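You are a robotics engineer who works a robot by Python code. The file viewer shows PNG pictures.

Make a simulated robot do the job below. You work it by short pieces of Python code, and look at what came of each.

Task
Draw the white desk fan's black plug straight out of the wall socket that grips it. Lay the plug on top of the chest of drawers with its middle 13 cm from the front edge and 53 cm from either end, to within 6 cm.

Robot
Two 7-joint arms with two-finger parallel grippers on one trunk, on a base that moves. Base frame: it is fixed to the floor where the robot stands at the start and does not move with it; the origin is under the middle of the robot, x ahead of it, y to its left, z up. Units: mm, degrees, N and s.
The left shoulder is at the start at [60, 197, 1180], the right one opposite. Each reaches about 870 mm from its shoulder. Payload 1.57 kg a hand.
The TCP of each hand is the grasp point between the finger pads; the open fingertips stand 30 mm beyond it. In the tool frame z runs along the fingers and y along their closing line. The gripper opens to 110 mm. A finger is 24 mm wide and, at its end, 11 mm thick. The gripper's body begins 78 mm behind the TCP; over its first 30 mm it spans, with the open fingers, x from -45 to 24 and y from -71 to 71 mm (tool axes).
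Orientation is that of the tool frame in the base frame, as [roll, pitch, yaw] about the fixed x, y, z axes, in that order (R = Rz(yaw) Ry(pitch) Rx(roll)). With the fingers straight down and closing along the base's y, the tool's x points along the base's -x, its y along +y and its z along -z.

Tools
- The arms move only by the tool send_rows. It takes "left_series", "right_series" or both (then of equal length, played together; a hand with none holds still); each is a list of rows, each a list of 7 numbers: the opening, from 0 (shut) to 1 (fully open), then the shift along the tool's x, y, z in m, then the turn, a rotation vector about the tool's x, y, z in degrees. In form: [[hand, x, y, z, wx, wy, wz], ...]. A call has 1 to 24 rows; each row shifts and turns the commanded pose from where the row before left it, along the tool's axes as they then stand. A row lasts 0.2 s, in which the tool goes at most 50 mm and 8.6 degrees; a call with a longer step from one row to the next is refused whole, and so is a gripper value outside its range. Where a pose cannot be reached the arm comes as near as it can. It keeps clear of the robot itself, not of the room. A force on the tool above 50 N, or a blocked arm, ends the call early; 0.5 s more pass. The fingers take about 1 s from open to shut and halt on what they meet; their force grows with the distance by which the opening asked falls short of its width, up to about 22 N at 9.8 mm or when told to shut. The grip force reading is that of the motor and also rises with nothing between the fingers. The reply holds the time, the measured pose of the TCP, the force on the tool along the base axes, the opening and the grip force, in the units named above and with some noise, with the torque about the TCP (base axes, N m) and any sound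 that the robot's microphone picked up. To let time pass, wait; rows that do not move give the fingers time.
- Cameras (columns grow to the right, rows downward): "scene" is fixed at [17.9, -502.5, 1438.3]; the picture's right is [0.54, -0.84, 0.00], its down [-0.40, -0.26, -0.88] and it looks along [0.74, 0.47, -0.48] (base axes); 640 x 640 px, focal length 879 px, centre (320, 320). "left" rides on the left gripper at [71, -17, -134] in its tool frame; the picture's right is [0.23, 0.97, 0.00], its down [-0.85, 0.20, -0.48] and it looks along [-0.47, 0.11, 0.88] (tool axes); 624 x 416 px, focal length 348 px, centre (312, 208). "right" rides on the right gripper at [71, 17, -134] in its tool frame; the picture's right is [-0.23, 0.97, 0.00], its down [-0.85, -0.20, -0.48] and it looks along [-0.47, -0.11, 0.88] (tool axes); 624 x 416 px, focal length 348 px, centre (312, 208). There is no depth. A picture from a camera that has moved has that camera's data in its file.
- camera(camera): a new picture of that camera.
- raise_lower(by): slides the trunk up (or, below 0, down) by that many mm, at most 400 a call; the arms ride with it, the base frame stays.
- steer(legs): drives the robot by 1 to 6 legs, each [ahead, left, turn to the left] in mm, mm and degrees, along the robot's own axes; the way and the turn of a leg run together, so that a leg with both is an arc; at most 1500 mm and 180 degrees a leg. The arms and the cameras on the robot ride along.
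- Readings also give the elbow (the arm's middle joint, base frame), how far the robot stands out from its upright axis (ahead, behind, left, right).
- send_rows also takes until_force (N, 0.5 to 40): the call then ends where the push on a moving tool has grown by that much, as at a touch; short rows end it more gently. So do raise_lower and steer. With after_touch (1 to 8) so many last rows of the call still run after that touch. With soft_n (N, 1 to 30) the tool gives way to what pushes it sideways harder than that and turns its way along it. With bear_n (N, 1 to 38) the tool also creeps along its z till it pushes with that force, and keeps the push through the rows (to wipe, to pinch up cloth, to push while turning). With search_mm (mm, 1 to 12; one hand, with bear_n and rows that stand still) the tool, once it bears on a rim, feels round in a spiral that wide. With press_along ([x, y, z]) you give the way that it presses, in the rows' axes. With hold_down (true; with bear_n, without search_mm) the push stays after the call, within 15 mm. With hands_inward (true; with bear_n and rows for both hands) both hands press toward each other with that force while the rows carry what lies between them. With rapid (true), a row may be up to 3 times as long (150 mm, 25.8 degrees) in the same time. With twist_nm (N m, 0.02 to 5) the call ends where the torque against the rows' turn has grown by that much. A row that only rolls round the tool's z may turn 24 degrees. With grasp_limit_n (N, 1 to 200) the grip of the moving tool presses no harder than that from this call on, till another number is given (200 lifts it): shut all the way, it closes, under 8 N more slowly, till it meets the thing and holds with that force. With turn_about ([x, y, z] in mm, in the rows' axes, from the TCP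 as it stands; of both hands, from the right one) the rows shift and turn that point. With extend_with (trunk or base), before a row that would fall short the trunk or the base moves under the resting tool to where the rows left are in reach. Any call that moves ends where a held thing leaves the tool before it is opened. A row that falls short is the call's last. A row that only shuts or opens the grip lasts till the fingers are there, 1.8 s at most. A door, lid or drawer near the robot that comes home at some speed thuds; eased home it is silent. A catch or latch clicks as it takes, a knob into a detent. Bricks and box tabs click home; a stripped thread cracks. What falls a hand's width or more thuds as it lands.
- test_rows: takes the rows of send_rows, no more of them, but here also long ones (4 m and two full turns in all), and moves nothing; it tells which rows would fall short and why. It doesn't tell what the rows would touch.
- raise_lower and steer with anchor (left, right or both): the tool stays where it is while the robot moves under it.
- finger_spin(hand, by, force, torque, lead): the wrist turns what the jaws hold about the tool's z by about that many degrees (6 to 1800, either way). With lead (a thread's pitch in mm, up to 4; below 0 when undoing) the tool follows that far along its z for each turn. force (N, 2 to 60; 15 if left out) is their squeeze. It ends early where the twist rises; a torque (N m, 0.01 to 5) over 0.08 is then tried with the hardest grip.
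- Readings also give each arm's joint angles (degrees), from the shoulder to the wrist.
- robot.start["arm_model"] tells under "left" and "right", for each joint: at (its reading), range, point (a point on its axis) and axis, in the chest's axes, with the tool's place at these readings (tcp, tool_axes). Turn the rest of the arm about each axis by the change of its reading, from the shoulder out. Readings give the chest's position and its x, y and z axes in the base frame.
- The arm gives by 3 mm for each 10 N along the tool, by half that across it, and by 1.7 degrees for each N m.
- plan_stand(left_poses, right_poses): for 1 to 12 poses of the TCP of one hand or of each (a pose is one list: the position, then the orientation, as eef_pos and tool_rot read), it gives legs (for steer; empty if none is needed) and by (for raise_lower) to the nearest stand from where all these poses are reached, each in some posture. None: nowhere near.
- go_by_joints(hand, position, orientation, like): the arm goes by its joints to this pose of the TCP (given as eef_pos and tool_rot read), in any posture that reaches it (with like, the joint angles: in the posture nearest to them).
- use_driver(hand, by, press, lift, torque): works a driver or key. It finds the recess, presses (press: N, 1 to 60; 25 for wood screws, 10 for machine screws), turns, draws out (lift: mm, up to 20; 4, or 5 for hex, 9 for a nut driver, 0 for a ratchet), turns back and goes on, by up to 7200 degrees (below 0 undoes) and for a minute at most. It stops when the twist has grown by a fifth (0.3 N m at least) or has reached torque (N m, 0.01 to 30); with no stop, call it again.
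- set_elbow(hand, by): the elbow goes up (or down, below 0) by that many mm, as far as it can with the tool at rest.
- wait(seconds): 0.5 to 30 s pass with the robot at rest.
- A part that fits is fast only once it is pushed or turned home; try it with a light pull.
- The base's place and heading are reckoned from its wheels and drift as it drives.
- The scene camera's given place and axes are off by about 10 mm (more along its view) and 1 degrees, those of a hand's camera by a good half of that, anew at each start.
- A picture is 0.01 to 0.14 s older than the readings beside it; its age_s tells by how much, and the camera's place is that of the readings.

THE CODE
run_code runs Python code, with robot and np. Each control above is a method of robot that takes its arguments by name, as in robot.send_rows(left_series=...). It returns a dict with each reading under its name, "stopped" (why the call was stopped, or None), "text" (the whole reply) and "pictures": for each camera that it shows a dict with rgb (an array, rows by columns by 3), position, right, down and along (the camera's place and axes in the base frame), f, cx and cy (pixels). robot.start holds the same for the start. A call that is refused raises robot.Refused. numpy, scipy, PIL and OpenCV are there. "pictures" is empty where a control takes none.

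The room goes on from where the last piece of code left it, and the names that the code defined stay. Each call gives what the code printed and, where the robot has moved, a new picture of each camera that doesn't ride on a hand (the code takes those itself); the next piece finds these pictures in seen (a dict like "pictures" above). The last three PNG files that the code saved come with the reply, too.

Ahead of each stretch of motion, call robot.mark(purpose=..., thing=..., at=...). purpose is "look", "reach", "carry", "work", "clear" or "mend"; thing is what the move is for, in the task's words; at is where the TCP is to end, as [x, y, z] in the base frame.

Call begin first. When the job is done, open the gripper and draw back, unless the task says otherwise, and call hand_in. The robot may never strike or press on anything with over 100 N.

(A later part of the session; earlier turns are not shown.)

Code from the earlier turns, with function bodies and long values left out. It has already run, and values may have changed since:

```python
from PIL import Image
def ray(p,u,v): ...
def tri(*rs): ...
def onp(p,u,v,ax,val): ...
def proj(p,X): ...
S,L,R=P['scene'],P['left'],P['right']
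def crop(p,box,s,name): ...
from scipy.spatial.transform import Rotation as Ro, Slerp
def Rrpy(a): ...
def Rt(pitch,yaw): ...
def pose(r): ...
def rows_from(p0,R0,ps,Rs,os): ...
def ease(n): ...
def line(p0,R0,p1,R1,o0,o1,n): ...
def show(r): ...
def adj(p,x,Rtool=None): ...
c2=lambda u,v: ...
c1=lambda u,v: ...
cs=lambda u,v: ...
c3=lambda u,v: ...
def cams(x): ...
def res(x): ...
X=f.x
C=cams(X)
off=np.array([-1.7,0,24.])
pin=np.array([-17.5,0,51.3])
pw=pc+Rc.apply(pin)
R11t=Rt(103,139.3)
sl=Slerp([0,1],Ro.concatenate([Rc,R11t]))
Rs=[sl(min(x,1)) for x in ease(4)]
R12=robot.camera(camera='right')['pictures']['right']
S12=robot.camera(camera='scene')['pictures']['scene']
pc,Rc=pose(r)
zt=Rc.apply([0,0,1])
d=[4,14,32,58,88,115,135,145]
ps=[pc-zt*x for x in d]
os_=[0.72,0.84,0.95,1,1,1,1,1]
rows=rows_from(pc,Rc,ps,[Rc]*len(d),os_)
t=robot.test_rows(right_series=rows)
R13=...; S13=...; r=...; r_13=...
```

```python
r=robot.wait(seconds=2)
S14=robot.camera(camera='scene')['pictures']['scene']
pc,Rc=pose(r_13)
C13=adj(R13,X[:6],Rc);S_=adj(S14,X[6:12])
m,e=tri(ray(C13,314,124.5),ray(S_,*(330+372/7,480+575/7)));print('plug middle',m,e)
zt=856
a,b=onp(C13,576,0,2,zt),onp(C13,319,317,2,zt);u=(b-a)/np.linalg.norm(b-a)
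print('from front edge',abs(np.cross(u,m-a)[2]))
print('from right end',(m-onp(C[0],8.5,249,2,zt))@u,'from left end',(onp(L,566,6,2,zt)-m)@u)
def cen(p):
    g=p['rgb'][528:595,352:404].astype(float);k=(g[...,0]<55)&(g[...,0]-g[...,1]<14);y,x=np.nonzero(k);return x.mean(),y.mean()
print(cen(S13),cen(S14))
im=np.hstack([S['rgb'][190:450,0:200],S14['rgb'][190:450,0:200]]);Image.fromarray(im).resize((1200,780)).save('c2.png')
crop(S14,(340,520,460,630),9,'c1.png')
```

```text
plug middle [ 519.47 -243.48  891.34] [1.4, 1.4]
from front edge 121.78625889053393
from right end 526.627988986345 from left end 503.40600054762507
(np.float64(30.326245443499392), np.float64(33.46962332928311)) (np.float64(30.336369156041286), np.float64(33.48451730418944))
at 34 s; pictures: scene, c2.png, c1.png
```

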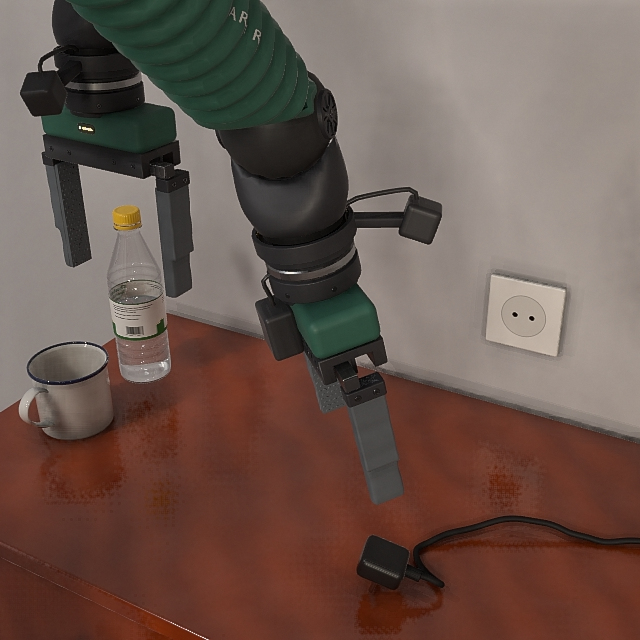

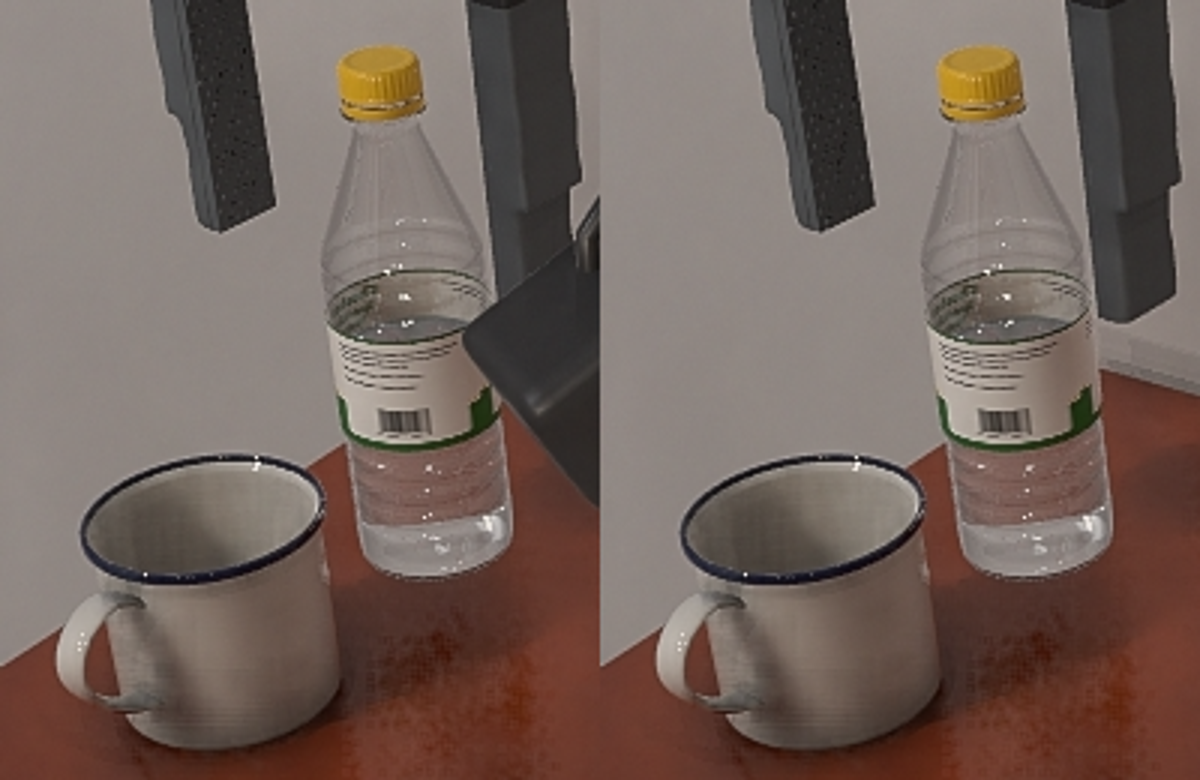

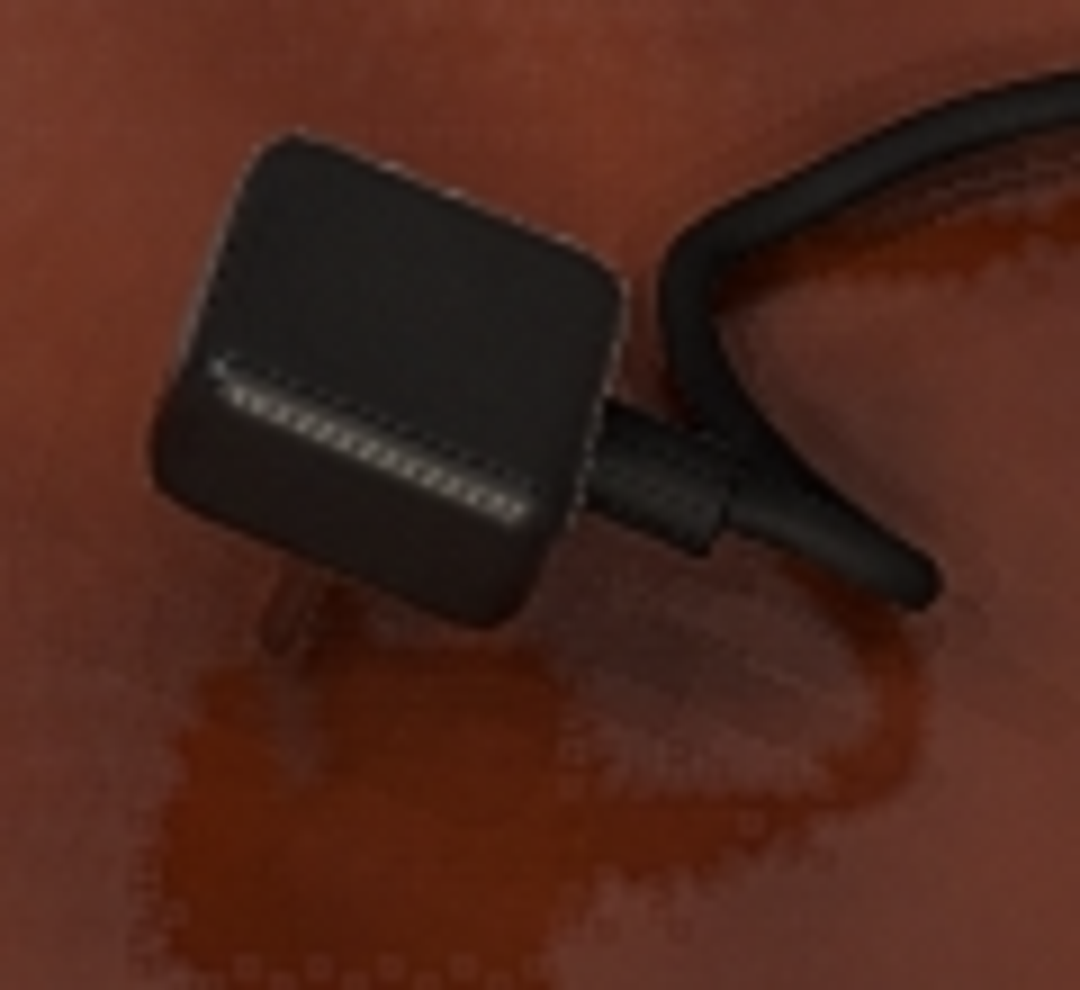

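```python
def avg(c,n):
    ps=[robot.camera(camera=c)['pictures'][c] for _ in range(n)]
    q=dict(ps[-1]);q['rgb']=np.mean([p['rgb'].astype(float) for p in ps],0);return q
La=avg('left',6);Sa=avg('scene',6);Ra=avg('right',4)
def cropg(p,box,s,name,g=0.6):
    a=np.clip((p['rgb']/255.)**g*255*1.2,0,255).astype(np.uint8)
    im=Image.fromarray(a).crop(box);im.resize((im.width*s,im.height*s),Image.BICUBIC).save(name)
print(proj(La,m))
cropg(La,(5,0,105,80),11,'c1.png');cropg(Sa,(350,528,430,618),12,'c2.png')
cropg(Ra,(270,70,360,165),11,'c3.png')
```

```text
[41.92 35.43]
at 34 s; pictures: c1.png, c2.png, c3.png
```

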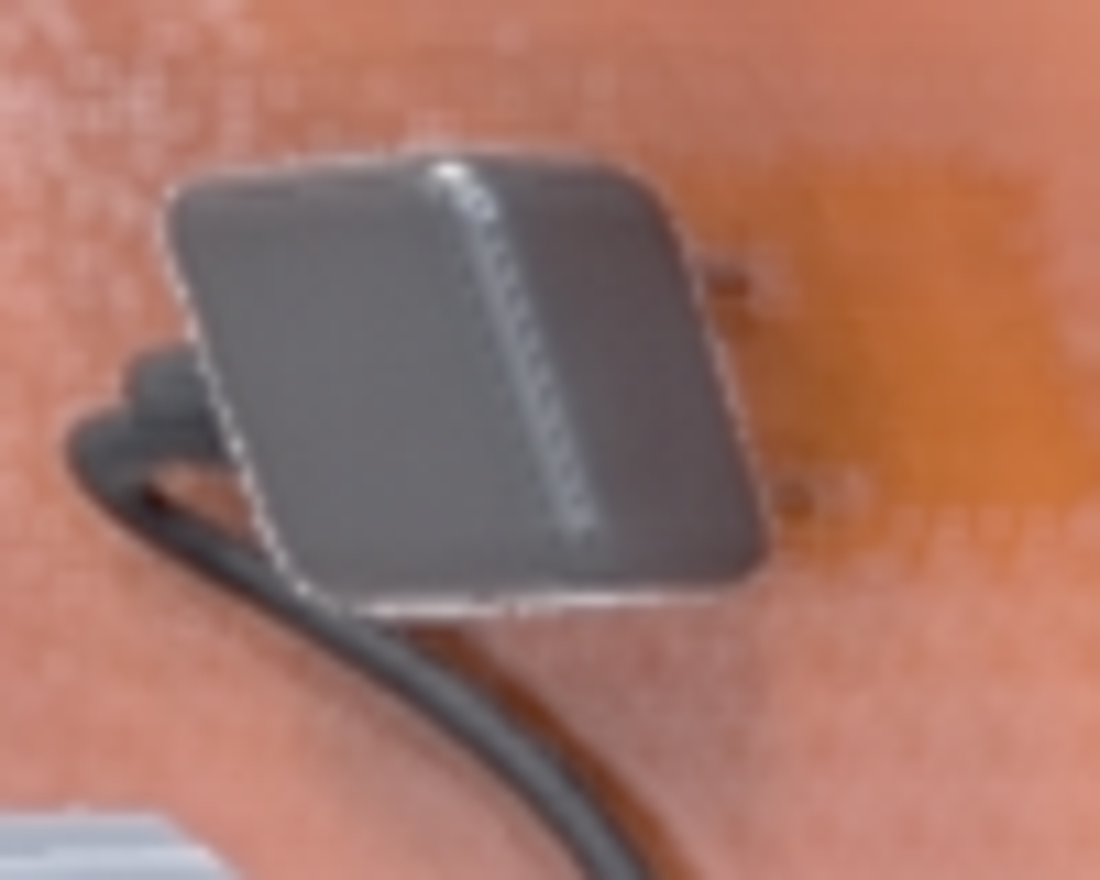

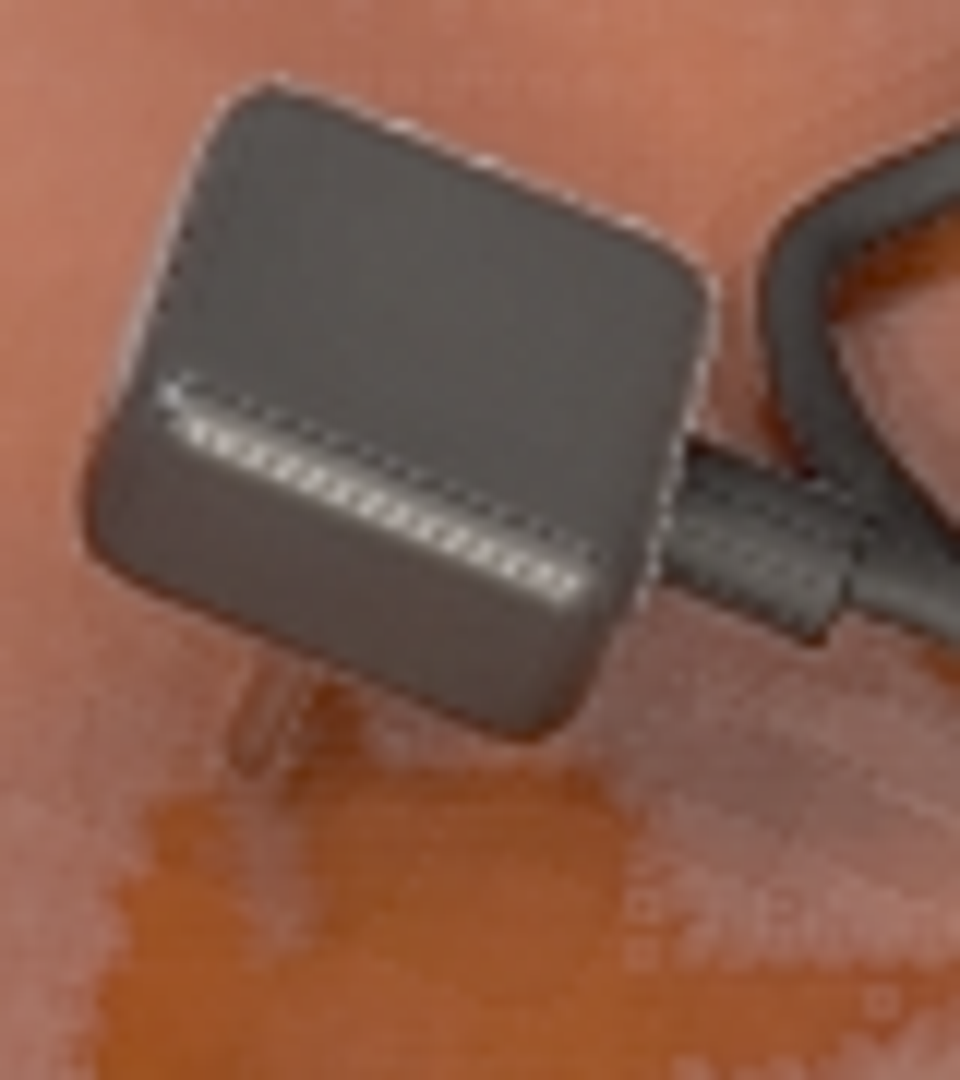

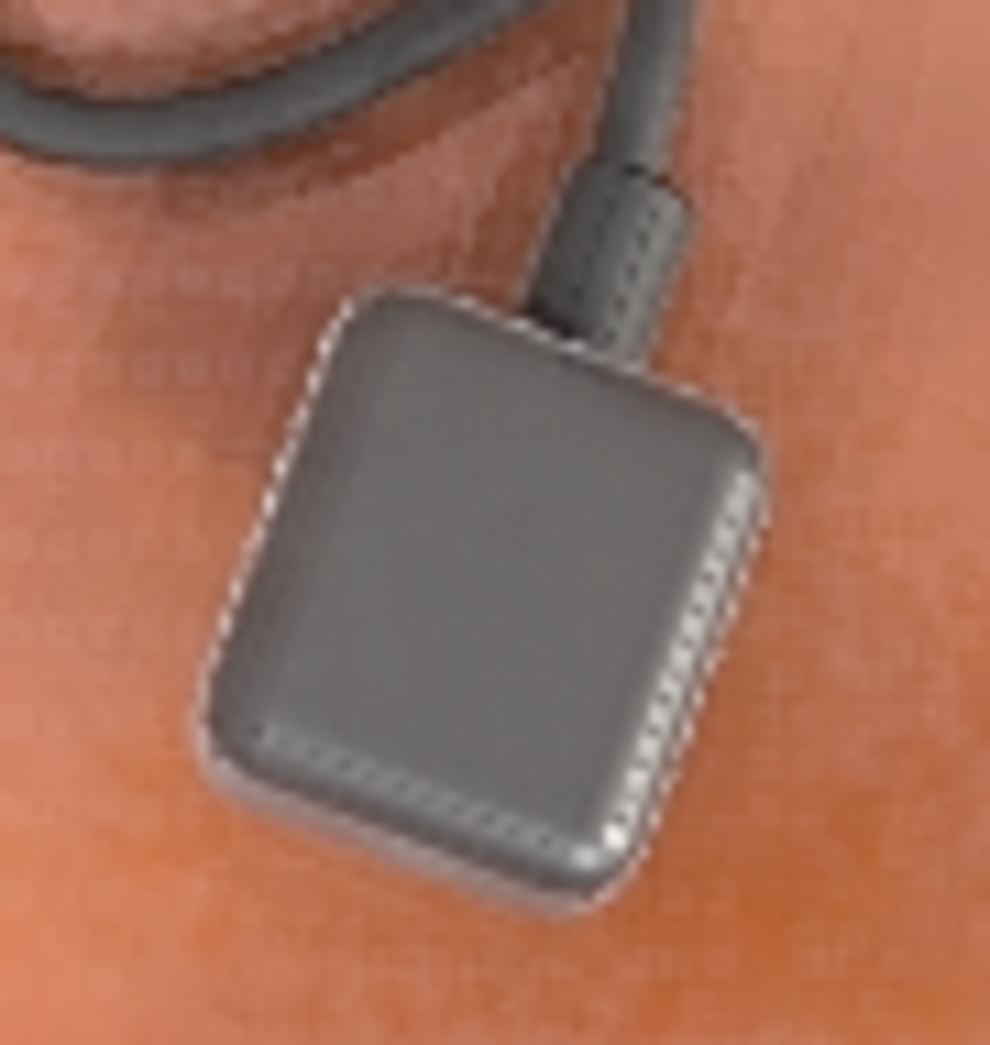

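Request:
hand_in()

```text
Handed in.
```

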